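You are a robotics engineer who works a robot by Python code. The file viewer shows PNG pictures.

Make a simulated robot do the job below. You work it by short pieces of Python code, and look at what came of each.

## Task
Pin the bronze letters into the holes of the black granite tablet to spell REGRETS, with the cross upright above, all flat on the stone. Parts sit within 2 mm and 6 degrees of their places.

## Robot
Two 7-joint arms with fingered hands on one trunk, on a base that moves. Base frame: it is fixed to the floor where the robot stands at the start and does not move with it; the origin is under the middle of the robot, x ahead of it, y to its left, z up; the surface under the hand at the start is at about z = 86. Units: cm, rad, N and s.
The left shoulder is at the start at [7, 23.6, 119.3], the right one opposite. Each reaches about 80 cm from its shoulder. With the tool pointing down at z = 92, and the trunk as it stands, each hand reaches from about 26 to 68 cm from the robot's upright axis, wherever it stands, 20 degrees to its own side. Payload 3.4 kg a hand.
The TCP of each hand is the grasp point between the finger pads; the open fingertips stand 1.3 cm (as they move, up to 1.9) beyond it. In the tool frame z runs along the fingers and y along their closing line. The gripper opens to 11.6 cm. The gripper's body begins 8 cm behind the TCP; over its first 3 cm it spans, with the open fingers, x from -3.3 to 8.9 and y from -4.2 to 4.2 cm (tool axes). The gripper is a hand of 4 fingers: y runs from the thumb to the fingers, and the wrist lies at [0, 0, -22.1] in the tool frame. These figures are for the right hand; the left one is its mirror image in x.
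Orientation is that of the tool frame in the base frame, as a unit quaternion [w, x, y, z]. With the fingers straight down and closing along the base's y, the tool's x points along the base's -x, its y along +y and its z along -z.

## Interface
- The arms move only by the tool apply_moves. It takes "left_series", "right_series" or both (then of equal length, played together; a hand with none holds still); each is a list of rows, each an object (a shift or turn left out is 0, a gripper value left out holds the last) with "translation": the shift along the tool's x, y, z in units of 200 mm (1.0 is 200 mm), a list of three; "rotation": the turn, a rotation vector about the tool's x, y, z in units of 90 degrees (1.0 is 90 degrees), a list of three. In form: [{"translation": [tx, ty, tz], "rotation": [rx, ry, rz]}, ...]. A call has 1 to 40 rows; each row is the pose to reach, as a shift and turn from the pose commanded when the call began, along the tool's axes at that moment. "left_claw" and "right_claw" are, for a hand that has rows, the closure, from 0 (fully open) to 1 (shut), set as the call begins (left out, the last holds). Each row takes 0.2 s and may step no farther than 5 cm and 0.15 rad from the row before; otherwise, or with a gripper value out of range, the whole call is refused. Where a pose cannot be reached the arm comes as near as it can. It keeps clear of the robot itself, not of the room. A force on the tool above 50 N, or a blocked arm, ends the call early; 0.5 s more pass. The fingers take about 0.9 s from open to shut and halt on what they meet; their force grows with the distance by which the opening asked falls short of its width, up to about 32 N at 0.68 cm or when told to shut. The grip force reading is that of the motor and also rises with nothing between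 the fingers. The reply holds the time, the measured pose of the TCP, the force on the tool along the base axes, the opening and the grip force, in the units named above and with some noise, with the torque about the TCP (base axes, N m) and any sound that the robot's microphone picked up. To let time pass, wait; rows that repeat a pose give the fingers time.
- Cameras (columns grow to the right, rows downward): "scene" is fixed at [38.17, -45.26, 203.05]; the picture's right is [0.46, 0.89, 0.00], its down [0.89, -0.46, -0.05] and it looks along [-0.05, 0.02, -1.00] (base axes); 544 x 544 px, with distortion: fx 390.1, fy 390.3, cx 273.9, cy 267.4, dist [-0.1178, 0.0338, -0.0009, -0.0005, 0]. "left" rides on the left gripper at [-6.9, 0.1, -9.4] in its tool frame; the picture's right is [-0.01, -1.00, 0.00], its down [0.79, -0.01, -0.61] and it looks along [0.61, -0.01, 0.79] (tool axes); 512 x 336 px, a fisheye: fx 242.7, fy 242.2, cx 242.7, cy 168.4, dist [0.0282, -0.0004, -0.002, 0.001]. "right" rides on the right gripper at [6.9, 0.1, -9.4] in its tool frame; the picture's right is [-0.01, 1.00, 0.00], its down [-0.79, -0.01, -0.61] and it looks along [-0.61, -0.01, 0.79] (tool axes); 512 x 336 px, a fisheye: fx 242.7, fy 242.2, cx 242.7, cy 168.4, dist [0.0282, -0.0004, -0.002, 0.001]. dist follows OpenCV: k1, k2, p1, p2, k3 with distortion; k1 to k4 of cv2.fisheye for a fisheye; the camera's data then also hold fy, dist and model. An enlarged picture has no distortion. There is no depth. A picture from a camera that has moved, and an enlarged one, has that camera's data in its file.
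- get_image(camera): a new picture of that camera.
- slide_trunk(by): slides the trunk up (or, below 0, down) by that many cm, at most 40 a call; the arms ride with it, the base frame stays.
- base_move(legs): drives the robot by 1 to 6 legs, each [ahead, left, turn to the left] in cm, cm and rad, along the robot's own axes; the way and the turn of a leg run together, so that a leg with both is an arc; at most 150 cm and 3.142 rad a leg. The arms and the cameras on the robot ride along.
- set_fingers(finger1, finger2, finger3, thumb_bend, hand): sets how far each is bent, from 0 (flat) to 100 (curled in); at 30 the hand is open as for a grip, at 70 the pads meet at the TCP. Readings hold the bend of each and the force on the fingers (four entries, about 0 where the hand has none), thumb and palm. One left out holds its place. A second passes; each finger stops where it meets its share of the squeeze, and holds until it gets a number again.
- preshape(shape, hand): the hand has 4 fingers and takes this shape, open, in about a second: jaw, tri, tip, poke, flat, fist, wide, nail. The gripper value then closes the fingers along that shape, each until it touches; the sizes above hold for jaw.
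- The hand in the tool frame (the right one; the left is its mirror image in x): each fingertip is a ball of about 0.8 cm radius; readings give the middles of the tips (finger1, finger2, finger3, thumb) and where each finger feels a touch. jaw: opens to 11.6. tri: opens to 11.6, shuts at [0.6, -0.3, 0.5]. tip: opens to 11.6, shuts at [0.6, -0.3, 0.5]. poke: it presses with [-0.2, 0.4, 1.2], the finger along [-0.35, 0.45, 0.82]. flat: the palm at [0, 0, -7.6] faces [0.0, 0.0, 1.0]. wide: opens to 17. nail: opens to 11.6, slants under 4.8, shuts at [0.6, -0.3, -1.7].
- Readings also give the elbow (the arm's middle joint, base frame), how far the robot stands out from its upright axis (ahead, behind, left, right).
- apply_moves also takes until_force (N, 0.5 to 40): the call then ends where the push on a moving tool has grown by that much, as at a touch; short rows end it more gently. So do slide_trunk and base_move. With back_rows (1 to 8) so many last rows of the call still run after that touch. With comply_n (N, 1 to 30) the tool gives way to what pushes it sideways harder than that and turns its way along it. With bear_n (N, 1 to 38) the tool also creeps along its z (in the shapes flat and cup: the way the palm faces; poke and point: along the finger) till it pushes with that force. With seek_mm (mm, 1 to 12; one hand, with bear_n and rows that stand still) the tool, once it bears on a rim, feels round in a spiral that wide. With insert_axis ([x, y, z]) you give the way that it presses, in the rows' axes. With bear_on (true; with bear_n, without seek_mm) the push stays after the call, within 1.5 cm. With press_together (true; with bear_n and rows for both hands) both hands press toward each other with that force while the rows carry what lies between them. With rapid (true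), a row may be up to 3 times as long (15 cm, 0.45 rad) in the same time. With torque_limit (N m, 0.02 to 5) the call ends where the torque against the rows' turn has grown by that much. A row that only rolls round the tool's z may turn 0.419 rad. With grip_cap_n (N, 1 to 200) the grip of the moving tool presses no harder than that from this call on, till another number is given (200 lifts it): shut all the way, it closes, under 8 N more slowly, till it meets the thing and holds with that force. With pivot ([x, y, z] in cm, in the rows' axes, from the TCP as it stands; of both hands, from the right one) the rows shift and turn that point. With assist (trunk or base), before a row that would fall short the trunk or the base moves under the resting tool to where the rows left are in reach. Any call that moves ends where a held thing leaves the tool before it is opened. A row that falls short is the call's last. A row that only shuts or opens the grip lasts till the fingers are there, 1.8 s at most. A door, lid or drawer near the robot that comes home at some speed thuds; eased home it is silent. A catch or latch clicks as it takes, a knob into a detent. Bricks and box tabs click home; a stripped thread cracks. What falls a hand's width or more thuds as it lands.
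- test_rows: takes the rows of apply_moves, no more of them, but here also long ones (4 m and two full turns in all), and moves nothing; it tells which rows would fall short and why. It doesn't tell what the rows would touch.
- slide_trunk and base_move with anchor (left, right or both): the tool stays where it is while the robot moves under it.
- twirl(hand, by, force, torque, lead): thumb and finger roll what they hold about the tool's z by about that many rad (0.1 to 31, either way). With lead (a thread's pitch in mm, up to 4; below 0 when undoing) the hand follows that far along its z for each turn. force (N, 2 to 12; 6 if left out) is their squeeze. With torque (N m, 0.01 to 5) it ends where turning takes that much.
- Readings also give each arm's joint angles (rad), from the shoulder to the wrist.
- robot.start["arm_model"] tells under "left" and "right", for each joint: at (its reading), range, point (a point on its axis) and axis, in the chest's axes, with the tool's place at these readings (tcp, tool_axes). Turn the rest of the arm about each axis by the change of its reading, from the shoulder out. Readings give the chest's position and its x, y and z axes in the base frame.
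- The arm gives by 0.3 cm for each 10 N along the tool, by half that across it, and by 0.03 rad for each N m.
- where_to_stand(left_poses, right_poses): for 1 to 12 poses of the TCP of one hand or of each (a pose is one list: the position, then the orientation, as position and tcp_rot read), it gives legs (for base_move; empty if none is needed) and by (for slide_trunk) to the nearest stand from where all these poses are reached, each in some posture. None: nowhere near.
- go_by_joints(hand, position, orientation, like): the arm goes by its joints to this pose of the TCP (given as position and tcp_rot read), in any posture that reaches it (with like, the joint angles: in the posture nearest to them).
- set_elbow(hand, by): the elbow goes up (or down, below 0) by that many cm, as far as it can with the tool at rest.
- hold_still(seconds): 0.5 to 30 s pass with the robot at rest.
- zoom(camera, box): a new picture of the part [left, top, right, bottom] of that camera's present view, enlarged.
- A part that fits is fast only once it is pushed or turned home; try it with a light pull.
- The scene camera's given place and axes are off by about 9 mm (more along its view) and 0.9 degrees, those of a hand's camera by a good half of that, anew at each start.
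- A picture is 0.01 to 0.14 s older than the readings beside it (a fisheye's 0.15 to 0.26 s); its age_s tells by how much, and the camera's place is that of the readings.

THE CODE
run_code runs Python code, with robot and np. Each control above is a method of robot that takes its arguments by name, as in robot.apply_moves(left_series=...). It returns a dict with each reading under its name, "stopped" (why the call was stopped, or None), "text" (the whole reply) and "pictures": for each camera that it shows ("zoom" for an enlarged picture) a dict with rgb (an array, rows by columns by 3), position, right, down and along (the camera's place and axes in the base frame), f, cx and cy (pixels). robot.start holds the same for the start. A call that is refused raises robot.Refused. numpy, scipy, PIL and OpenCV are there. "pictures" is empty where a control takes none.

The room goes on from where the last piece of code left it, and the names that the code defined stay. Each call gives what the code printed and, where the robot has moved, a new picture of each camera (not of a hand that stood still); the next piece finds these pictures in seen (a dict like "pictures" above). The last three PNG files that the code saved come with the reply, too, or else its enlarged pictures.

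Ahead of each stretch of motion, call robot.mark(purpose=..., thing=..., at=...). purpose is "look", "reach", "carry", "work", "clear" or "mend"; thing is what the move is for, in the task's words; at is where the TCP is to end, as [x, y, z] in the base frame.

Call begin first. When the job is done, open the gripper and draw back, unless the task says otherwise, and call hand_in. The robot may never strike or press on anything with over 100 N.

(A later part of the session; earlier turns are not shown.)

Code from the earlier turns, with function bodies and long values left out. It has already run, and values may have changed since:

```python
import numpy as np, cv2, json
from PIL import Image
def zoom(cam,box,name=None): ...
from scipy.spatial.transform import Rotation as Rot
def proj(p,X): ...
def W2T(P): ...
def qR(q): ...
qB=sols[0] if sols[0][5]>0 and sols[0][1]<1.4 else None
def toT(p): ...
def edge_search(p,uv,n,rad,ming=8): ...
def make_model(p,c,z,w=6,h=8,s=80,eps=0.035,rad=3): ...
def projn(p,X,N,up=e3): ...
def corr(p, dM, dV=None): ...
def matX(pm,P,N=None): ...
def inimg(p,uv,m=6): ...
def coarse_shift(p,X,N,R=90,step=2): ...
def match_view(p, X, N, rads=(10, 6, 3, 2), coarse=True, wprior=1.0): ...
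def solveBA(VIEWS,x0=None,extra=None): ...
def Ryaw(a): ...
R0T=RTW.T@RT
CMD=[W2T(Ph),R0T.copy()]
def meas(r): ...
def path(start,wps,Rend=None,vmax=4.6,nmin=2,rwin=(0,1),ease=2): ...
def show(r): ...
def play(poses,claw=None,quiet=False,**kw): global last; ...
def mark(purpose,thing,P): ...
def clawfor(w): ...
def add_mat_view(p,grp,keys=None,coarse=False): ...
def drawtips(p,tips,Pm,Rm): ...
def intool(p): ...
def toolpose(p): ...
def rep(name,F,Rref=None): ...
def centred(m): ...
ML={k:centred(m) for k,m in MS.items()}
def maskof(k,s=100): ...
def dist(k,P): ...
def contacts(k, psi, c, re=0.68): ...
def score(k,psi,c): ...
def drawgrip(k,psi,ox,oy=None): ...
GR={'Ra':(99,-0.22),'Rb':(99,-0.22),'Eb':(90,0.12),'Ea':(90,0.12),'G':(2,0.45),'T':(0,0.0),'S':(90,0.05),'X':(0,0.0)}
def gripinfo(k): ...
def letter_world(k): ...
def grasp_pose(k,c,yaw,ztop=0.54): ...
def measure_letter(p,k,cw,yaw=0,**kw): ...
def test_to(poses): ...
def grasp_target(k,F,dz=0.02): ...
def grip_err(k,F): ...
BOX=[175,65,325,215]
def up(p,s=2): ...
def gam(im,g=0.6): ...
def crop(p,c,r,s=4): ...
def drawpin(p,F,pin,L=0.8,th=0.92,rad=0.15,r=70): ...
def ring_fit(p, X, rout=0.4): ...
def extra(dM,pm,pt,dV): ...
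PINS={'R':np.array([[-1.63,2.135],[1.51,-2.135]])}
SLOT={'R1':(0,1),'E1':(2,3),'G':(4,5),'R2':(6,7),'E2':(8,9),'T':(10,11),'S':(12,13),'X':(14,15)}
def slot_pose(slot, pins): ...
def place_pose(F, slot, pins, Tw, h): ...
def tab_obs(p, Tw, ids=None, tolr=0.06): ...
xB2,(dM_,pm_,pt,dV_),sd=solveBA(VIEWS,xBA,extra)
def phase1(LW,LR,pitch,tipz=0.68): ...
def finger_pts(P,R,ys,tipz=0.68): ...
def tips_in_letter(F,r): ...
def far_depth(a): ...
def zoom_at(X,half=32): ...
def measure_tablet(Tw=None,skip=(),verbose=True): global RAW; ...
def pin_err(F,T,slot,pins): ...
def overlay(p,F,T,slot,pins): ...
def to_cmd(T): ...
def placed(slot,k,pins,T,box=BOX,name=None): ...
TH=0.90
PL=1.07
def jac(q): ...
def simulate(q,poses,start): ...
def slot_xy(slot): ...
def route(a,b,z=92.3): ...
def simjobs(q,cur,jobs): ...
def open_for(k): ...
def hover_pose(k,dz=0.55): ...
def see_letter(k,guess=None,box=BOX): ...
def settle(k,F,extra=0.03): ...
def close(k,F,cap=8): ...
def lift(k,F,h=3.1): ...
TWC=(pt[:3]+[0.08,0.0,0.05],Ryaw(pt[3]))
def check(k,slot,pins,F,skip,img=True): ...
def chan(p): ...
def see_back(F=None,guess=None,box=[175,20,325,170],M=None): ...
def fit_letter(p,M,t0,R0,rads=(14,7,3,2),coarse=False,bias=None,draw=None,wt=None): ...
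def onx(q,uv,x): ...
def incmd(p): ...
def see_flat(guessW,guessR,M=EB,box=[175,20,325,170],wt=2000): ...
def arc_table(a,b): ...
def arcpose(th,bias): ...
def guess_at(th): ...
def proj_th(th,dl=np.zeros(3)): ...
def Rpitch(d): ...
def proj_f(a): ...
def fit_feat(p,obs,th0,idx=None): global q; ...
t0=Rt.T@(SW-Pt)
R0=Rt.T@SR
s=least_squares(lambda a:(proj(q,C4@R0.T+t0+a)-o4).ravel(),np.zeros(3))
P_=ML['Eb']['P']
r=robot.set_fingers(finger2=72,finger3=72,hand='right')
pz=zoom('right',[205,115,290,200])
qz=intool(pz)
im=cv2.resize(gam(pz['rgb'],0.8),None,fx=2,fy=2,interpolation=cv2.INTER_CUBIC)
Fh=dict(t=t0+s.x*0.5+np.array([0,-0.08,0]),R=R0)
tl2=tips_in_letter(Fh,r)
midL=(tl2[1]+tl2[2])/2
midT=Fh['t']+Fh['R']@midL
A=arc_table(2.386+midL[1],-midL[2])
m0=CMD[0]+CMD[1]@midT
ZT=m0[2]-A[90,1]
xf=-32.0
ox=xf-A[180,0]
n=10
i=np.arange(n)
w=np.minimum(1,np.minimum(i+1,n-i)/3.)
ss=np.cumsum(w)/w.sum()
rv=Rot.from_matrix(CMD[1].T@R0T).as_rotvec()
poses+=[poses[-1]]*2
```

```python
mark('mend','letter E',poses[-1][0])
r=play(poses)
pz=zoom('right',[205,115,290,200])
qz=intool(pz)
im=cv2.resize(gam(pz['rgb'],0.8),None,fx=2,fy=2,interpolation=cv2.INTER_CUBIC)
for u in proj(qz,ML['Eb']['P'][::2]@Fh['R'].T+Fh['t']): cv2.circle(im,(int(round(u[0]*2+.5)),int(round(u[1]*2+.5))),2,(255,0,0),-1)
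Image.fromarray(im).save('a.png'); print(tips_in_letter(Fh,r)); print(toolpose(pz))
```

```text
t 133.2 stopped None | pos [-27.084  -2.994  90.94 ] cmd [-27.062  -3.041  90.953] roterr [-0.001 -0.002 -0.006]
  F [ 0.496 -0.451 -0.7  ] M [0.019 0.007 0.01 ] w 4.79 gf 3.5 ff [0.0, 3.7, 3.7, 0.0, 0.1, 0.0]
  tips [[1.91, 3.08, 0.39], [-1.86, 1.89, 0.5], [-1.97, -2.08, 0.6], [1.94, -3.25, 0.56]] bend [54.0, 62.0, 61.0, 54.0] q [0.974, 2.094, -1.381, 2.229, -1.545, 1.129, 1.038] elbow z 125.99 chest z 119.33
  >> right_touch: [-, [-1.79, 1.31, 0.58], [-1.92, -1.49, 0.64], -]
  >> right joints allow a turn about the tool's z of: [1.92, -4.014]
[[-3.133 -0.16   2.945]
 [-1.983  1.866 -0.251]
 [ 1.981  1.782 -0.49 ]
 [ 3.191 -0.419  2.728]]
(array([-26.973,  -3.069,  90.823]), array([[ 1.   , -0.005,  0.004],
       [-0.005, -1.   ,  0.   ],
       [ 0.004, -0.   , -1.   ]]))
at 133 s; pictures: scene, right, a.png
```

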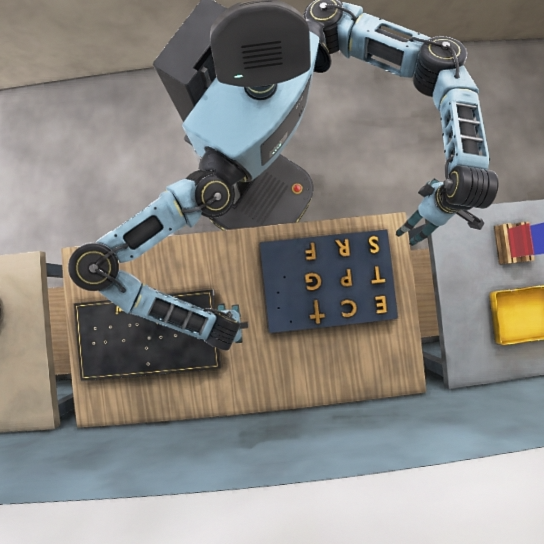

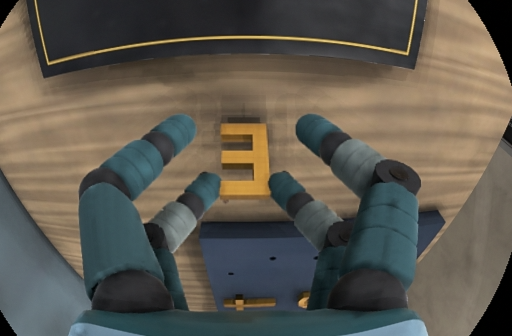

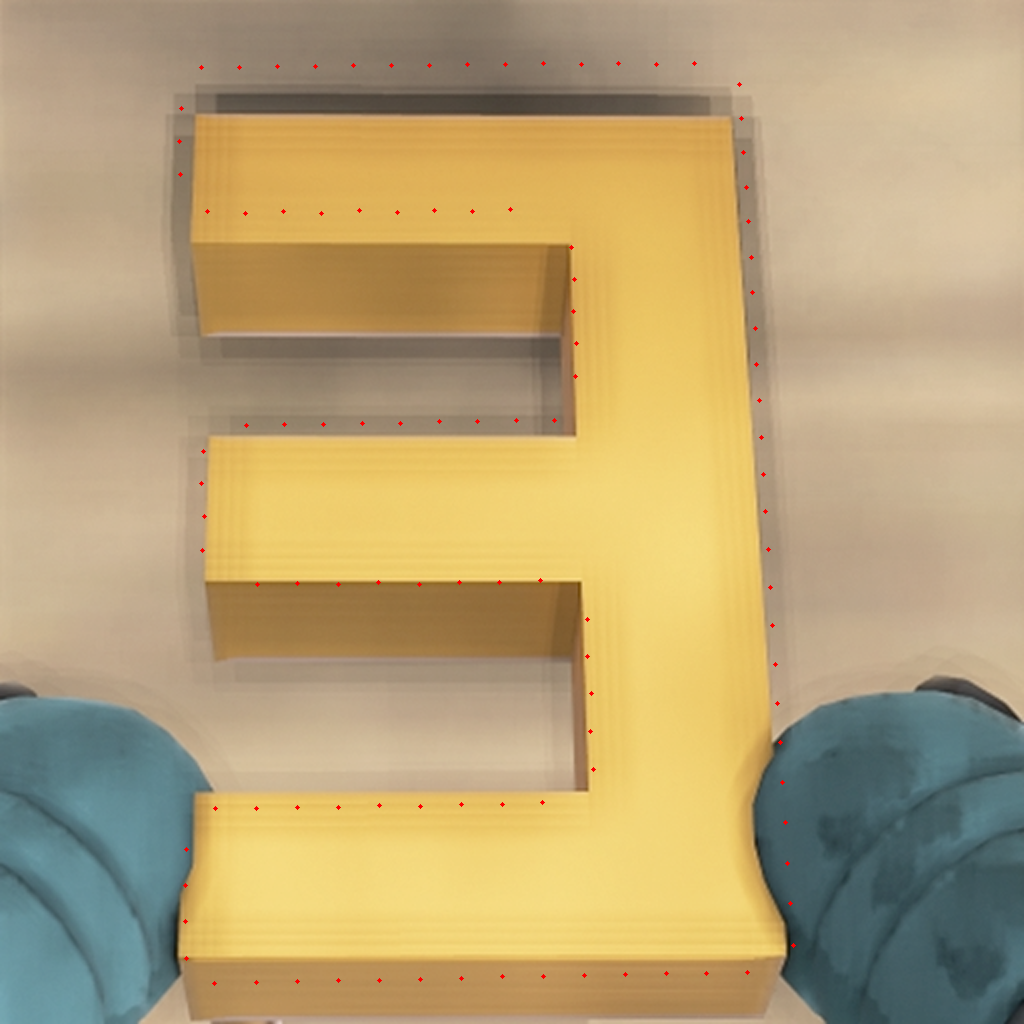

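```python
def refit_pivot(pz,Fh,angs,M=ML['Eb']):
    best=None
    for d in angs:
        Rr=Rot.from_rotvec([0,np.radians(d),0]).as_matrix()
        R_=Rr@Fh['R']; t_=midT+Rr@(Fh['t']-midT)
        try: F_=fit_letter(pz,M,t_,R_,rads=(10,5,3,2),bias=-0.02,draw=True,wt=3)
        except Exception as e: continue
        sc_=F_['n']*F_['good']
        Pt,Rt=toolpose(pz); y=Rt@F_['R'][:,1]
        print(d,F_['n'],round(F_['rms'],2),round(F_['good'],2),'theta',np.degrees(np.arctan2(y[2],y[0])).round(1))
        if np.isfinite(sc_) and (best is None or sc_>best[0]): best=(sc_,F_)
    return best[1]
F2=refit_pivot(pz,Fh,(-20,-14,-8,8,14,20))
Image.fromarray(F2['im']).save('a.png')
Pt,Rt=toolpose(pz); print(Pt+Rt@F2['t'],Rt@F2['R']); print(tips_in_letter(F2,r))
print('pin B tip',Pt+Rt@(F2['t']+F2['R']@np.array([-1.18,-2.135,-1.8])))
```

```text
-20 94 0.14 0.89 theta 99.2
-14 201 0.24 0.64 theta 116.2
-8 201 0.23 0.64 theta 116.2
8 202 0.23 0.64 theta 116.3
14 78 0.13 0.88 theta 127.7
20 59 0.28 0.76 theta 131.0
[-27.576  -2.955  88.904] [[ 0.024 -0.443  0.896]
 [ 1.    -0.002 -0.027]
 [ 0.014  0.896  0.443]]
[[-3.142  0.184  2.967]
 [-2.027  1.738 -0.495]
 [ 1.938  1.683 -0.73 ]
 [ 3.184 -0.003  2.772]]
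pin B tip [-28.271  -4.081  86.176]
at 133 s; pictures: a.png
```

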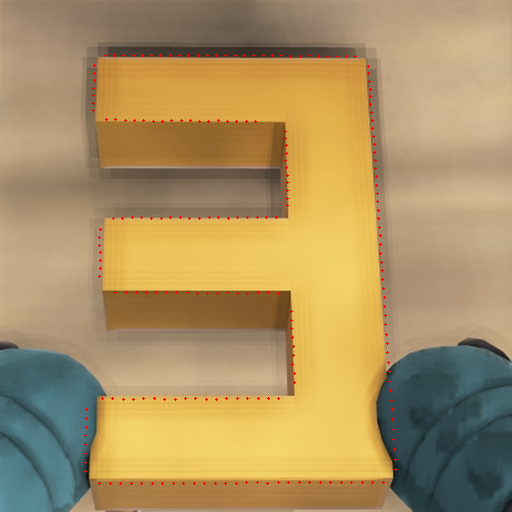

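```python
A=arc_table(2.386+1.75,0.5); m0=CMD[0]+CMD[1]@midT; ox=m0[0]-A[116,0]; print(m0,85.88+A[116,1],ox+A[180,0])
ths=[116,119,124,130,136,142,148,154,160,166,171,175,178,179.5,179.5,179.5]
hp=np.interp(ths,[116,119,136,142,148,175,180],[0,3,19,21,19,1,0])
poses=[]
for th,d in zip(ths,hp):
    R_=Rot.from_rotvec([0,-np.radians(d),0]).as_matrix()@R0T
    m=np.array([ox+np.interp(th,np.arange(181),A[:,0]),m0[1],85.88-0.02+np.interp(th,np.arange(181),A[:,1])])
    poses.append((m-R_@midT,R_))
poses[-3:]=[(poses[-1][0],R0T)]*3
print([(P+R_@midT).round(2).tolist() for P,R_ in poses]); test_to(poses)
mark('mend','letter E',poses[-1][0])
r=play(poses,until_force=6)
pz=zoom('right',BOX); Pt,Rt=toolpose(pz)
Rl=Ryaw(np.pi/2-0.024); g=dict(R=Rt.T@Rl); g['t']=midT-g['R']@np.array([0,1.75,-0.5])
F2=fit_letter(pz,ML['Eb'],g['t'],g['R'],coarse=True,draw=True); Image.fromarray(F2['im']).save('a.png')
print(F2['n'],F2['rms'],F2['good'],F2['b']); print(Pt,Pt+Rt@F2['t'],Rt@F2['R']); print(tips_in_letter(F2,r))
```

```text
[-28.977  -2.966  90.303] 90.11540429901041 -32.5184801033621
[[-28.98, -2.97, 90.1], [-29.2, -2.97, 90.06], [-29.56, -2.97, 89.98], [-29.99, -2.97, 89.84], [-30.39, -2.97, 89.67], [-30.78, -2.97, 89.45], [-31.14, -2.97, 89.19], [-31.48, -2.97, 88.9], [-31.78, -2.97, 88.58], [-32.05, -2.97, 88.23], [-32.24, -2.97, 87.92], [-32.38, -2.97, 87.66], [-32.46, -2.97, 87.46], [-32.51, -2.97, 87.37], [-32.51, -2.97, 87.37], [-32.51, -2.97, 87.37]]
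every row is in reach
t 136.6 stopped None | pos [-30.605  -2.984  88.01 ] cmd [-30.591  -3.041  88.017] roterr [ 0.     0.    -0.001]
  F [0.53  0.848 2.5  ] M [ 0.024  0.02  -0.04 ] w 4.79 gf 4.3 ff [0.0, 4.3, 4.2, 0.1, 0.0, 0.0]
  tips [[1.91, 3.08, 0.39], [-1.86, 1.89, 0.5], [-1.97, -2.08, 0.6], [1.94, -3.25, 0.56]] bend [54.0, 62.0, 61.0, 54.0] q [0.876, 1.943, -1.339, 2.196, -1.625, 1.087, 1.178] elbow z 124.4 chest z 119.33
  >> right_touch: [-, [-1.89, 1.36, 0.67], [-1.92, -1.53, 0.67], -]
  >> right joints allow a turn about the tool's z of: [1.745, -4.189]
203 0.2666911458186733 0.9704433497536946 -0.006884845774870023
[-30.494  -3.024  88.126] [-30.597  -2.912  87.887] [[ 0.005 -1.    -0.022]
 [ 0.999  0.006 -0.043]
 [ 0.043 -0.022  0.999]]
[[-3.209 -2.025 -0.164]
 [-2.043  1.753 -0.238]
 [ 1.919  1.888 -0.498]
 [ 3.109 -2.015 -0.593]]
at 137 s; pictures: scene, right, a.png
```

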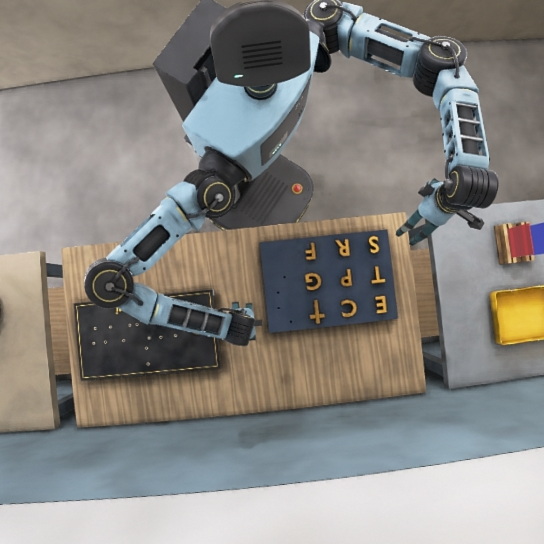

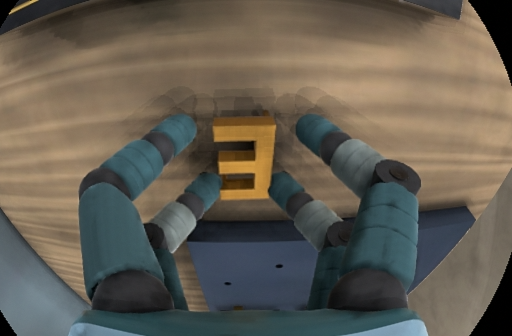

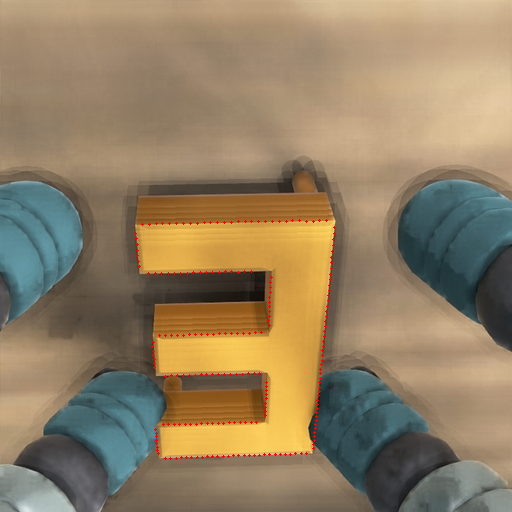

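```python
r=robot.set_fingers(finger1=72,thumb_bend=72,hand='right'); last=r; show(r)
def seeL(k,F,box=BOX,coarse=True,r=None):
    p=zoom('right',box); Fn=fit_letter(p,ML[k],F['t'],F['R'],coarse=coarse,draw=True); Pt,Rt=toolpose(p)
    Image.fromarray(Fn['im']).save('a.png')
    print('   fit',Fn['n'],round(Fn['rms'],2),round(Fn['good'],2),'t',Fn['t'],'world',Pt+Rt@Fn['t'],'normal(tool)',Fn['R'][:,2],'yaw(tool)',np.degrees(np.arctan2(Fn['R'][1,0],Fn['R'][0,0])).round(1))
    print(tips_in_letter(Fn,last if r is None else r)); return Fn
F2=seeL('Eb',F2)
```

```text
t 138.0 stopped None | pos [-30.66   -2.951  88.21 ] cmd [-30.591  -3.041  88.017] roterr [-0.001 -0.002  0.001]
  F [0.063 0.668 1.9  ] M [ 0.014 -0.037  0.03 ] w 2.51 gf 10.9 ff [5.2, 5.3, 2.7, 0.0, 8.9, 0.1]
  tips [[1.87, 2.56, 0.6], [-1.9, 2.11, 0.68], [-1.94, -1.98, 0.56], [1.92, -1.49, 0.57]] bend [58.0, 61.0, 62.0, 67.0] q [0.876, 1.941, -1.335, 2.194, -1.625, 1.091, 1.176] elbow z 124.76 chest z 119.33
  >> right_touch: [[1.91, 1.9, 0.59], [-1.78, 1.48, 0.65], [-1.89, -1.24, 0.55], [1.86, -0.99, 0.61]]
   fit 197 0.28 0.98 t [-0.093  0.218  0.252] world [-30.693  -3.271  87.842] normal(tool) [-0.03   0.042 -0.999] yaw(tool) -84.4
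[[-2.175 -2.176 -0.408]
 [-2.101  1.621 -0.392]
 [ 1.966  2.064 -0.443]
 [ 1.857 -1.824 -0.55 ]]
at 138 s; pictures: scene, right, a.png
```

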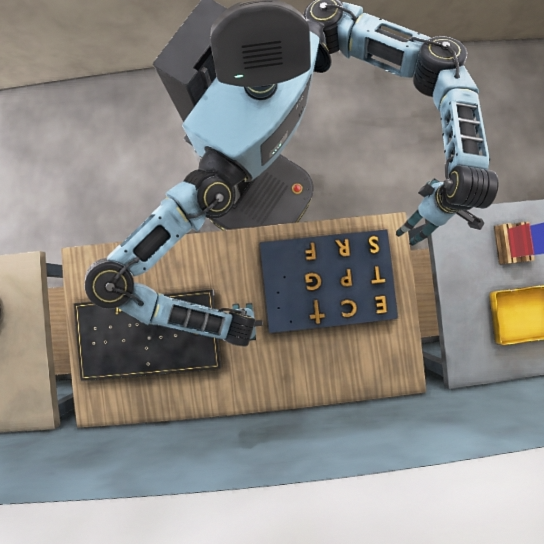

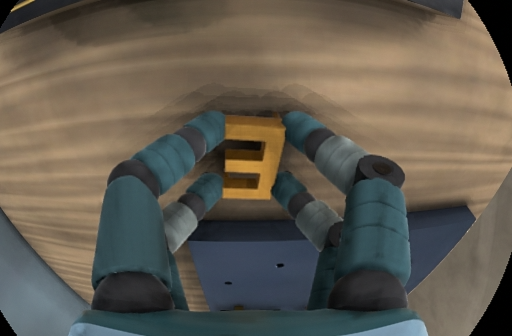

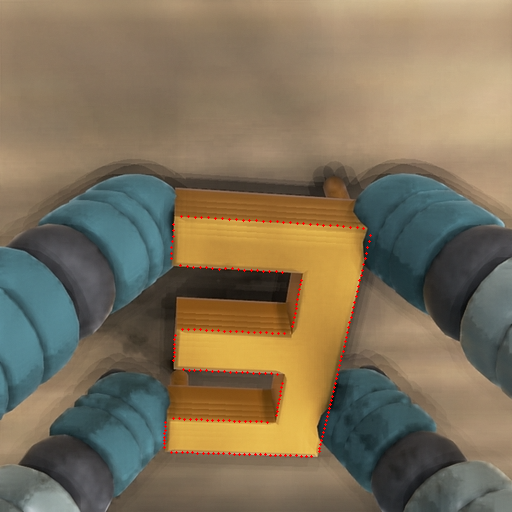

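```python
FE=F2
print(TWC, pt, SLOT)
Tw=TWC
Pp,Rp=place_pose(FE,'E1',PINS['E'],Tw,1.8); print(Pp,np.degrees(Rot.from_matrix(Rp@R0T.T).as_rotvec()))
tE,RE=slot_pose('E1',PINS['E']); tR,RR=slot_pose('R1',PINS['R'])
OR=(ML['Ra']['P']@RR.T+tR-tE)@RE
def clear_ball(tips,O,h,r=0.85,slope=0.5):
    # tips in letter frame; letter h above flush; O neighbour outline in letter frame (top at z=0 when flush)
    out=[]
    for t in tips:
        d=np.array([np.sign(t[0])*slope,0,1]); d/=np.linalg.norm(d); c=t+[0,0,h]
        v=O-c; s_=np.clip(v@d,0,3); out.append(np.linalg.norm(v-s_[:,None]*d,axis=1).min()-r)
    return np.round(out,2)
tp=tips_in_letter(FE,last)
print(OR[np.argsort(-OR[:,0])[:6]])
for h in (1.07,0.9,0.8,0.7,0.6,0.5): print(h,clear_ball(tp,OR,h))
c0=CMD[0].copy()
poses=path(CMD,[c0+[0,0,2.5],c0+[2.5,0,4.6],Pp+[-3,0,2.0],Pp],Rp,vmax=2.0,rwin=(0.1,0.92))
print(len(poses)); test_to(poses); print(simulate(last['right_joint angles'],poses,CMD)[::4])
```

```text
(array([-0.808, -1.469, 87.847]), array([[ 1., -0.,  0.],
       [ 0.,  1.,  0.],
       [ 0.,  0.,  1.]])) [-0.888 -1.469 87.797  0.    -0.013] {'R1': (0, 1), 'E1': (2, 3), 'G': (4, 5), 'R2': (6, 7), 'E2': (8, 9), 'T': (10, 11), 'S': (12, 13), 'X': (14, 15)}
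[-10.679  -2.992  90.786] [ -0.678   3.19  -84.243]
[[-3.008 -2.26   0.   ]
 [-3.066 -2.186  0.   ]
 [-3.084 -2.377  0.   ]
 [-3.119 -2.109  0.   ]
 [-3.172 -2.032  0.   ]
 [-3.177 -2.375  0.   ]]
1.07 [0.22 1.16 5.15 4.06]
0.9 [0.12 1.09 5.14 4.05]
0.8 [0.07 1.04 5.13 4.04]
0.7 [0.03 1.   5.13 4.04]
0.6 [-0.01  0.95  5.12  4.04]
0.5 [-0.06  0.91  5.12  4.04]
15
every row is in reach
[[  0.881   1.942  -1.324   2.196  -1.616   1.106   1.175 124.586]
 [  0.936   2.147  -1.328   2.233  -1.478   1.119   1.357 127.375]
 [  0.956   2.342  -1.457   2.188  -1.383   1.028   1.62  129.445]
 [  0.964   2.444  -1.599   2.077  -1.301   0.943   1.885 130.195]]
at 138 s; pictures: scene
```

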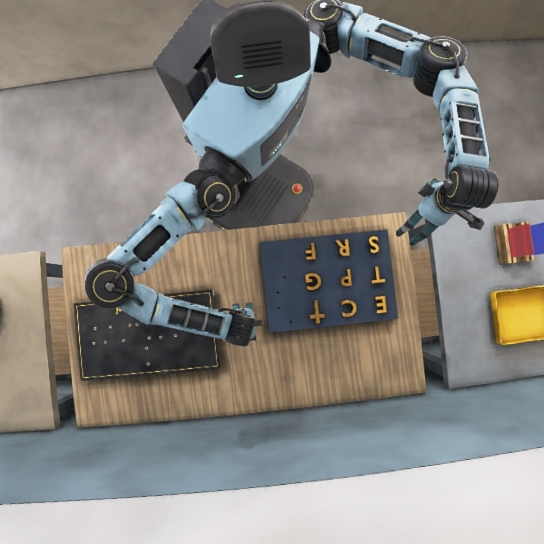

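```python
mark('carry','letter E',Pp)
r=play(poses+[poses[-1]]*2)
FE=seeL('Eb',FE)
T=measure_tablet(skip=(0,1,2,3)); pe=pin_err(FE,T,'E1',PINS['E'])
Image.fromarray(overlay(FE['p'],FE,T,'E1',PINS['E'])[100:1020,100:1020]).save('a.png')
```

```text
t 141.5 stopped None | pos [-10.634  -2.999  90.91 ] cmd [-10.679  -2.992  90.786] roterr [-0.003 -0.004 -0.002]
  F [-0.668  0.063 -0.5  ] M [-0.004  0.009  0.   ] w 2.51 gf 11.2 ff [5.6, 5.1, 2.8, 0.0, 8.1, 0.0]
  tips [[1.91, 2.48, 0.72], [-1.9, 2.11, 0.68], [-1.95, -1.9, 0.66], [1.92, -1.49, 0.57]] bend [58.0, 61.0, 62.0, 67.0] q [0.995, 2.44, -1.66, 2.042, -1.319, 0.927, 1.845] elbow z 129.86 chest z 119.55
  >> right_touch: [[1.85, 1.91, 0.63], [-1.79, 1.51, 0.62], [-1.89, -1.34, 0.63], [1.75, -1.03, 0.71]]
  >> right joints allow a turn about the tool's z of: [1.222, -4.887]
   fit 204 0.2 0.97 t [-0.118  0.277  0.346] world [-11.012  -2.76   90.374] normal(tool) [-0.009  0.04  -0.999] yaw(tool) -83.5
[[-1.997 -2.264 -0.402]
 [-2.059  1.563 -0.343]
 [ 1.917  2.067 -0.484]
 [ 1.951 -1.825 -0.412]]
tablet: holes [5, 6, 7, 8, 9] res [0.003 0.006 0.003 0.001 0.005] | world [-0.956 -1.465 87.661] [-0.034  0.041  0.033]
   pin tips rel. holes (x,y,height) [[0.025, 0.211, 0.691], [0.088, 0.167, 0.778]] letter tilt/yaw deg [ 1.089 -0.148 -0.84 ]
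at 142 s; pictures: scene, right, a.png
```

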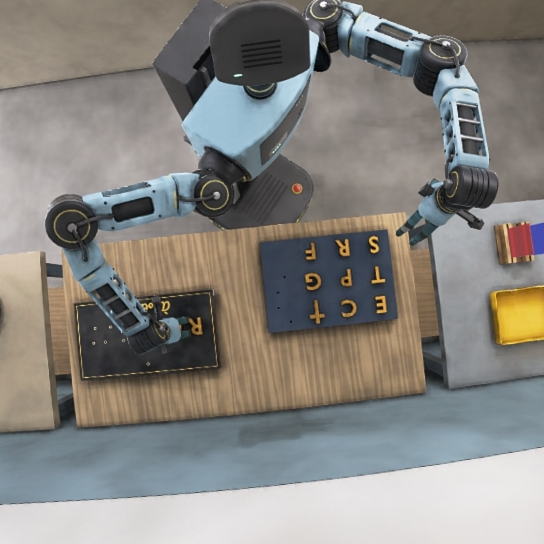

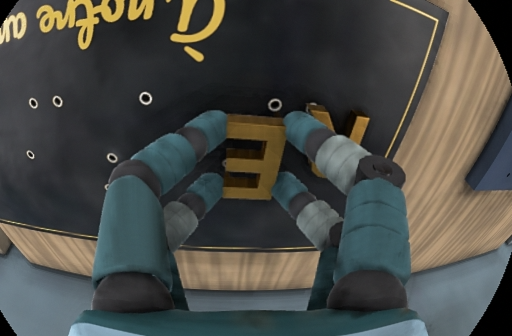

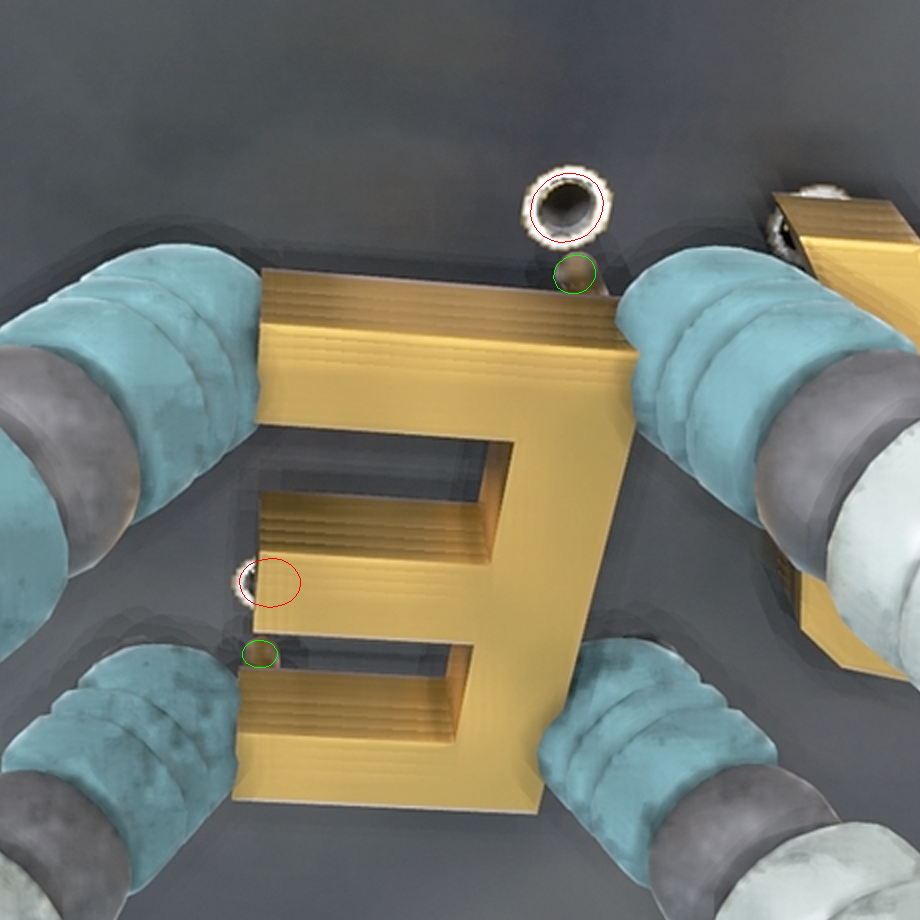

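```python
def approach(F,T,slot,pins,h,n=3,rot=True):
    Tw=to_cmd(T)
    if rot: Pp,Rp=place_pose(F,slot,pins,Tw,h)
    else:
        tl,Rl=slot_pose(slot,pins); Rp=CMD[1].copy(); pm_=np.r_[np.mean(pins,0),-TH-PL]
        Pp=Tw[0]+Tw[1]@(tl+Rl@pm_+[0,0,h])-Rp@(F['t']+F['R']@pm_)
    ps=path(CMD,[Pp],Rp,nmin=n,ease=1); return ps+[ps[-1]]*2
poses=approach(FE,T,'E1',PINS['E'],PL+0.17)
print(poses[-1][0]-CMD[0])
r=play(poses,until_force=4)
FE=seeL('Eb',FE)
T=measure_tablet(skip=(0,1,2,3)); pe=pin_err(FE,T,'E1',PINS['E'])
Image.fromarray(overlay(FE['p'],FE,T,'E1',PINS['E'])[100:1020,100:1020]).save('a.png')
print(clear_ball(tips_in_letter(FE,r),OR,0.55))
```

```text
[-0.052 -0.139 -0.563]
t 142.7 stopped None | pos [-10.669  -3.077  90.14 ] cmd [-10.731  -3.131  90.223] roterr [0.001 0.004 0.001]
  F [-0.129  0.057 -1.   ] M [-0.009 -0.004 -0.03 ] w 2.51 gf 11.6 ff [5.6, 5.0, 2.7, 0.1, 7.9, 0.1]
  tips [[1.91, 2.48, 0.72], [-1.9, 2.11, 0.68], [-1.95, -1.9, 0.66], [1.92, -1.49, 0.57]] bend [58.0, 61.0, 62.0, 67.0] q [1.007, 2.428, -1.672, 2.025, -1.306, 0.941, 1.813] elbow z 129.23 chest z 119.29
  >> right_touch: [[1.89, 1.9, 0.57], [-1.78, 1.54, 0.55], [-1.89, -1.37, 0.61], [1.86, -1.01, 0.76]]
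  >> right joints allow a turn about the tool's z of: [1.222, -4.712]
   fit 204 0.19 0.97 t [-0.114  0.276  0.341] world [-10.989  -2.98   89.869] normal(tool) [-0.009  0.04  -0.999] yaw(tool) -83.5
[[-1.998 -2.26  -0.41 ]
 [-2.06   1.567 -0.348]
 [ 1.916  2.071 -0.487]
 [ 1.95  -1.821 -0.418]]
tablet: holes [5, 6, 7, 8, 9] res [0.004 0.007 0.002 0.002 0.005] | world [-0.991 -1.516 87.889] [-0.017  0.031  0.054]
   pin tips rel. holes (x,y,height) [[0.099, -0.005, 0.008], [0.091, -0.01, 0.001]] letter tilt/yaw deg [0.126 0.403 0.113]
[0.12 0.97 5.07 4.13]
at 143 s; pictures: scene, right, a.png
```

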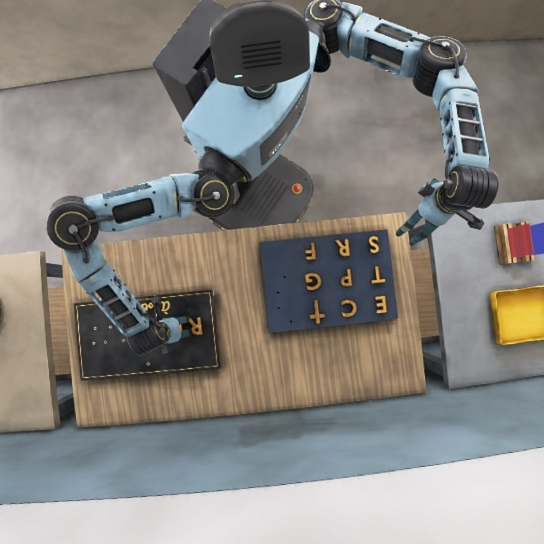

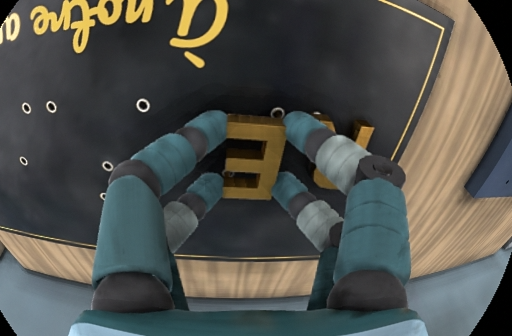

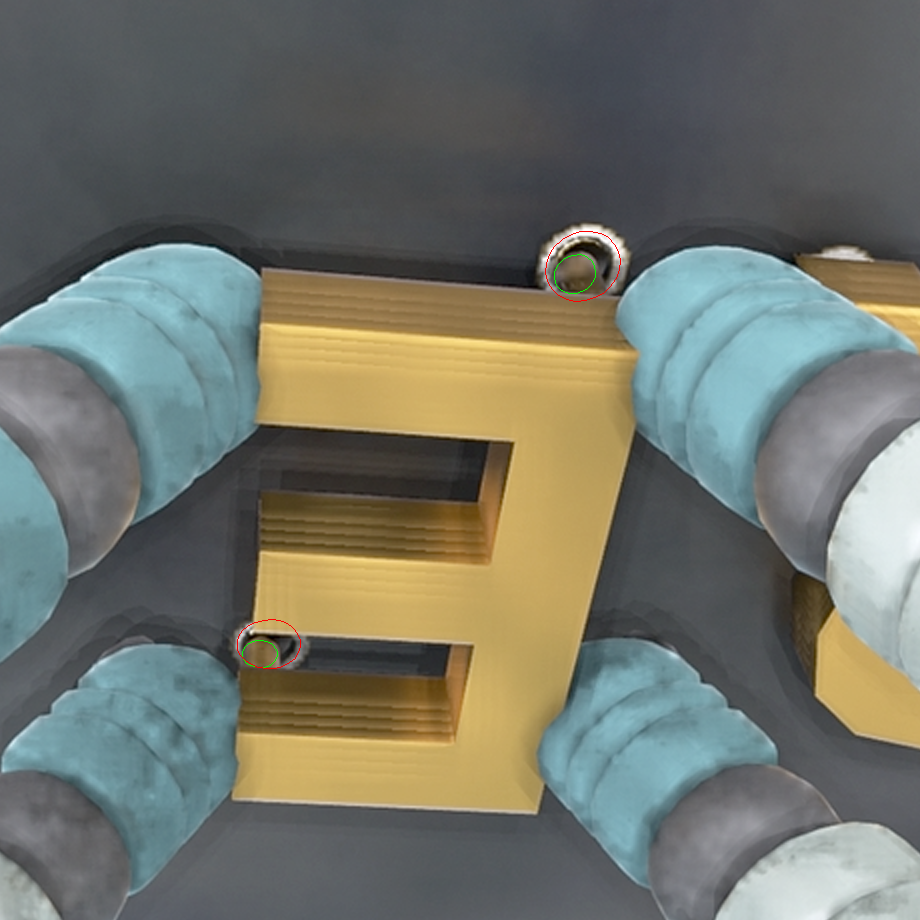

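```python
c0,R_=CMD[0].copy(),CMD[1].copy()
ds=[(-0.1,0,-0.06),(-0.11,0,-0.22),(-0.11,0,-0.38),(-0.11,0,-0.52),(-0.11,0,-0.52),(-0.11,0,-0.52)]
poses=[(c0+np.array(d),R_) for d in ds]
mark('carry','letter E',poses[-1][0])
r=play(poses,until_force=4)
FE=seeL('Eb',FE)
T=measure_tablet(skip=(0,1,2,3)); pe=pin_err(FE,T,'E1',PINS['E'])
Image.fromarray(overlay(FE['p'],FE,T,'E1',PINS['E'])[100:1020,100:1020]).save('a.png')
```

```text
t 144.1 stopped None | pos [-10.898  -3.122  89.58 ] cmd [-10.841  -3.131  89.703] roterr [0.002 0.002 0.001]
  F [0.698 2.629 0.5  ] M [0.05  0.009 0.01 ] w 2.51 gf 11.4 ff [5.5, 5.3, 3.1, 0.0, 8.1, 0.0]
  tips [[1.91, 2.48, 0.72], [-1.9, 2.11, 0.68], [-1.95, -1.9, 0.66], [1.92, -1.49, 0.57]] bend [58.0, 61.0, 62.0, 67.0] q [1.004, 2.417, -1.684, 2.026, -1.316, 0.923, 1.824] elbow z 129.03 chest z 119.29
  >> right_touch: [[1.92, 2.0, 0.58], [-1.8, 1.47, 0.6], [-1.98, -1.35, 0.68], [1.85, -1.07, 0.64]]
  >> right joints allow a turn about the tool's z of: [1.222, -4.887]
   fit 204 0.2 0.98 t [-0.133  0.271  0.33 ] world [-11.207  -3.005  89.386] normal(tool) [-0.002  0.042 -0.999] yaw(tool) -83.4
[[-1.997 -2.288 -0.4  ]
 [-2.068  1.539 -0.368]
 [ 1.907  2.052 -0.515]
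 [ 1.95  -1.839 -0.416]]
tablet: holes [5, 6, 7, 8, 9, 14] res [0.006 0.005 0.001 0.003 0.006 0.005] | world [-1.079 -1.531 87.9  ] [0.041 0.123 0.035]
   pin tips rel. holes (x,y,height) [[-0.034, 0.001, -0.52], [-0.029, -0.01, -0.489]] letter tilt/yaw deg [ 0.564  0.269 -0.063]
at 144 s; pictures: scene, right, a.png
```

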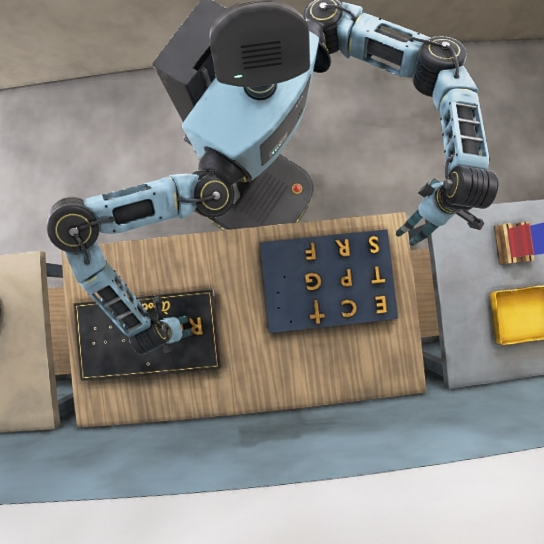

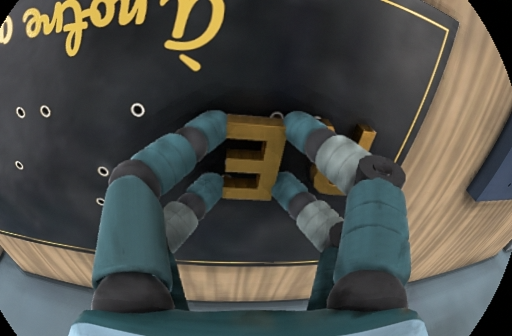

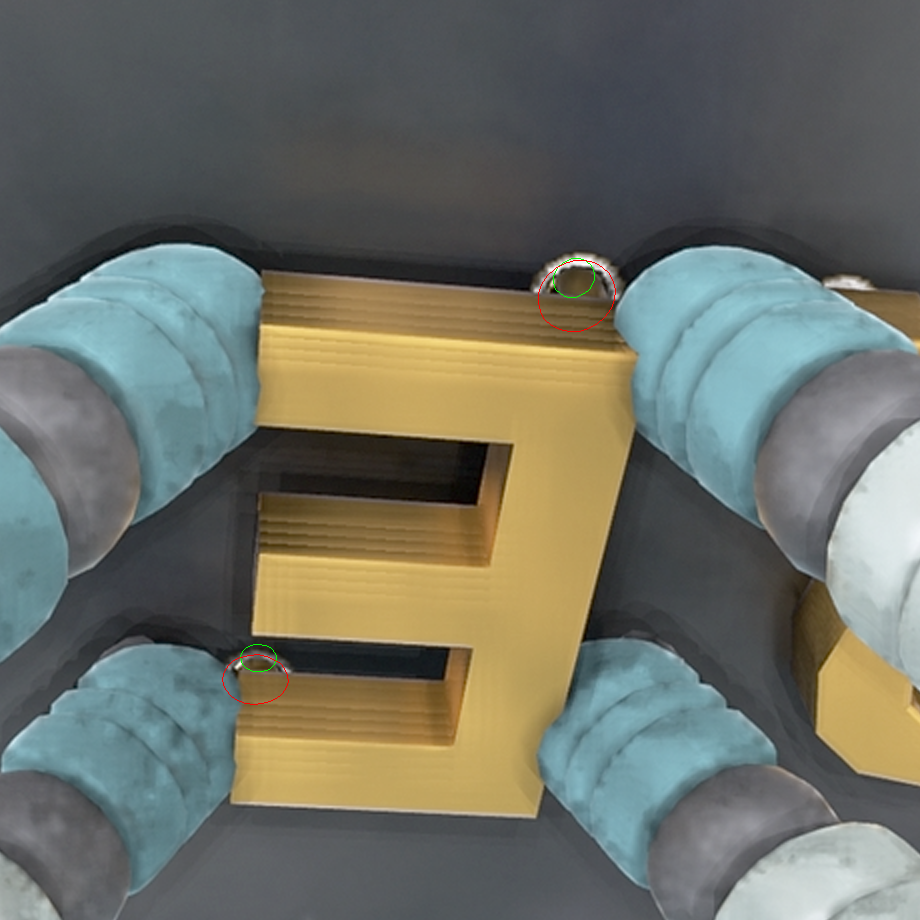

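```python
c0,R_=CMD[0].copy(),CMD[1].copy()
poses=[(c0+np.array([0.02,0.03,d]),R_) for d in (0,0,0.05,0.3,0.9,1.8,2.6,3.0,3.0,3.0)]
mark('clear','letter E',poses[-1][0])
r=play(poses,claw=clawfor(3.75))
T=measure_tablet(skip=(0,1,2,3))
Fp,pe,p=placed('E1','Eb',PINS['E'],T,box=[190,40,340,190]); Image.fromarray(Fp['im']).save('a.png')
Fp,pe,p=placed('R1','Ra',PINS['R'],T,box=[250,40,400,190]); Image.fromarray(Fp['im']).save('b.png')
```

```text
t 146.9 stopped None | pos [-10.827  -3.138  92.68 ] cmd [-10.821  -3.101  92.703] roterr [0.002 0.002 0.001]
  F [ 0.46  -0.358 -0.1  ] M [ 0.022 -0.002 -0.04 ] w 3.76 gf 0.0 ff [0.1, 0.1, 0.0, 0.1, 0.0, 0.0]
  tips [[1.94, 2.66, 0.43], [-1.87, 2.87, 0.5], [-1.88, -2.68, 0.5], [1.86, -2.7, 0.45]] bend [57.0, 56.0, 57.0, 57.0] q [0.991, 2.475, -1.602, 2.046, -1.264, 0.995, 1.799] elbow z 130.27 chest z 119.29
  >> right joints allow a turn about the tool's z of: [2.269, -4.712]
tablet: holes [5, 6, 7, 8, 9] res [0.003 0.006 0.002 0.004 0.005] | world [-1.08  -1.574 87.842] [-0.036  0.096  0.027]
   pin tips rel. holes (x,y,height) [[-0.02, 0.034, -1.083], [-0.022, 0.026, -1.082]] letter tilt/yaw deg [0.048 0.059 0.031]
   gap under letter at pins [-0.013 -0.012] fit 215 0.16 1.0
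   pin tips rel. holes (x,y,height) [[0.001, -0.037, -1.082], [-0.02, -0.05, -1.079]] letter tilt/yaw deg [-0.052  0.031 -0.237]
   gap under letter at pins [-0.012 -0.009] fit 101 0.1 1.0
at 147 s; pictures: scene, right, a.png, b.png
```

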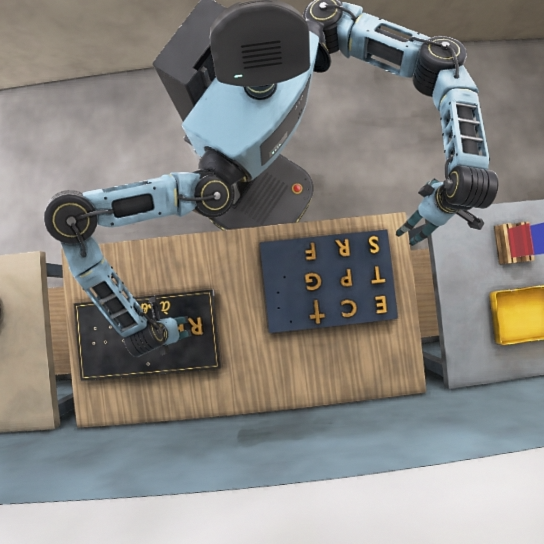

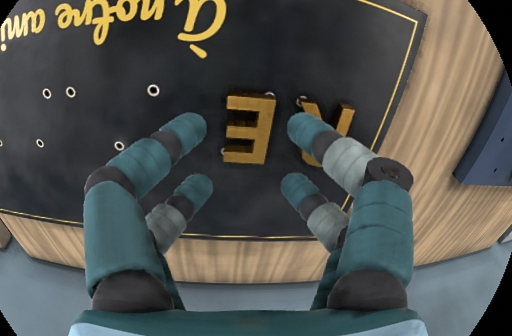

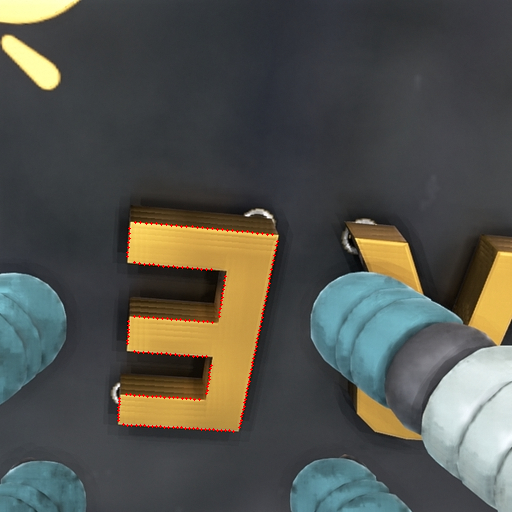

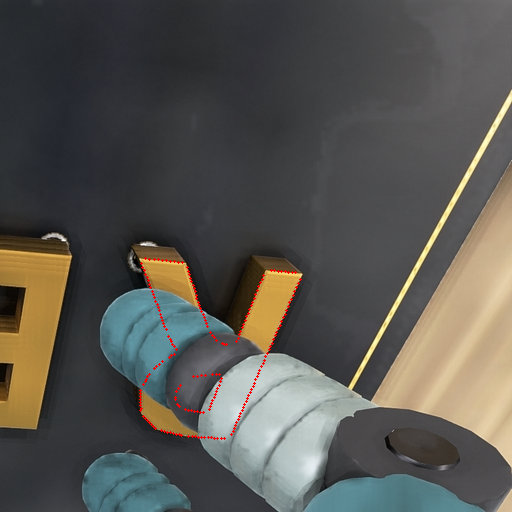

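```python
DONE=[0,1,2,3]
print(GR, qB)
for k in ML: print(k, letter_world(k).round(1))
print('left hand',W2T(r['left_position']),r['left_joint angles'],W2T(r['left_elbow']))
qn=np.array(r['right_joint angles'])
Ph,Rh=hover_pose('Rb')
for flip in (0,1):
    R_=Rh@Rot.from_rotvec([0,0,np.pi*flip]).as_matrix()
    wps=[np.r_[CMD[0][:2]+[-4,0],95],np.array([-33,-1.5,95]),np.r_[Ph[:2]+[3,2],94],Ph]
    try:
        ps=path(CMD,wps,R_,vmax=4.6,rwin=(0.05,0.9))
        print('flip',flip,len(ps)); test_to(ps); Q=simulate(qn,ps,CMD); print(Q[::3],Q[-1])
    except Exception as e: print(flip,e)
```

```text
{'Ra': (99, -0.36), 'Rb': (99, -0.36), 'Eb': (90, 0.12), 'Ea': (90, 0.12), 'G': (2, 0.45), 'T': (0, 0.0), 'S': (90, 0.05), 'X': (0, 0.0)} [ 0.158  1.199 -0.016  2.064 -1.835  1.871  1.365]
Ra [-42.1  -3.5  88.7]
Eb [-42.1 -12.3  88.7]
G [-51.5 -12.3  88.7]
X [-51.5  -3.5  88.7]
Rb [-61.  -21.2  88.7]
Ea [-70.4  -3.5  88.7]
T [-70.4 -12.3  88.7]
S [-70.3 -21.1  88.7]
P [-61.  -12.3  88.7]
C [-60.9  -3.5  88.7]
left hand [-74.787 -24.612 116.07 ] [1.836, 0.113, -1.321, 1.161, -1.429, 1.927, -0.464] [-78.165 -53.325 127.08 ]
flip 0 29
right hand would fall short: row 10, 11, 12, 13, 14, 15, 16, 17, 18, 19, 20, 21, 22, 23, 24, 25, 26, 27, 28, 29 (row 10: joint 2, 7 at its end (1 is at the shoulder); short by 1.1 cm and 0.07 rad; another posture of the arm reaches the last pose; with assist the robot looks for a place from which the rows are in reach)
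[[  0.981   2.467  -1.576   2.056  -1.264   1.008   1.826 130.214]
 [  0.908   2.431  -1.426   2.158  -1.265   1.018   2.232 131.303]
 [  0.794   2.316  -1.247   2.218  -1.297   1.009   2.875 131.621]
 [  0.68    2.168  -1.044   2.254  -1.364   1.05    3.536 130.65 ]
 [  0.581   1.985  -0.835   2.297  -1.464   1.16    4.209 128.032]
 [  0.51    1.697  -0.642   2.319  -1.603   1.388   4.864 122.035]
 [  0.571   1.304  -0.614   2.308  -1.775   1.7     5.457 113.269]
 [  0.683   0.982  -0.716   2.247  -1.906   1.89    5.996 107.79 ]
 [  0.745   0.716  -0.807   2.135  -2.028   1.982   6.481 104.588]
 [  0.765   0.566  -0.916   2.009  -2.141   1.943   6.544 103.08 ]] [  0.763   0.553  -0.929   1.993  -2.155   1.932   6.543 102.902]
flip 1 15
right hand would fall short: row 11, 12, 13, 14, 15 (row 11: joint 2, 7 at its end (1 is at the shoulder); short by 4.1 cm and 0.0 rad; another posture of the arm reaches the last pose; with assist the robot looks for a place from which the rows are in reach)
[[  0.976   2.467  -1.555   2.072  -1.263   1.015   1.847 130.365]
 [  0.871   2.275  -1.269   2.207  -1.332   1.082   2.266 130.084]
 [  0.764   1.889  -0.959   2.283  -1.502   1.272   2.774 125.093]
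 [  0.788   1.298  -0.843   2.293  -1.742   1.66    3.217 114.123]
 [  0.926   0.743  -1.023   2.093  -1.944   1.856   3.461 107.498]] [  0.916   0.632  -1.097   1.993  -2.031   1.813   3.472 106.089]
at 147 s; pictures: scene
```

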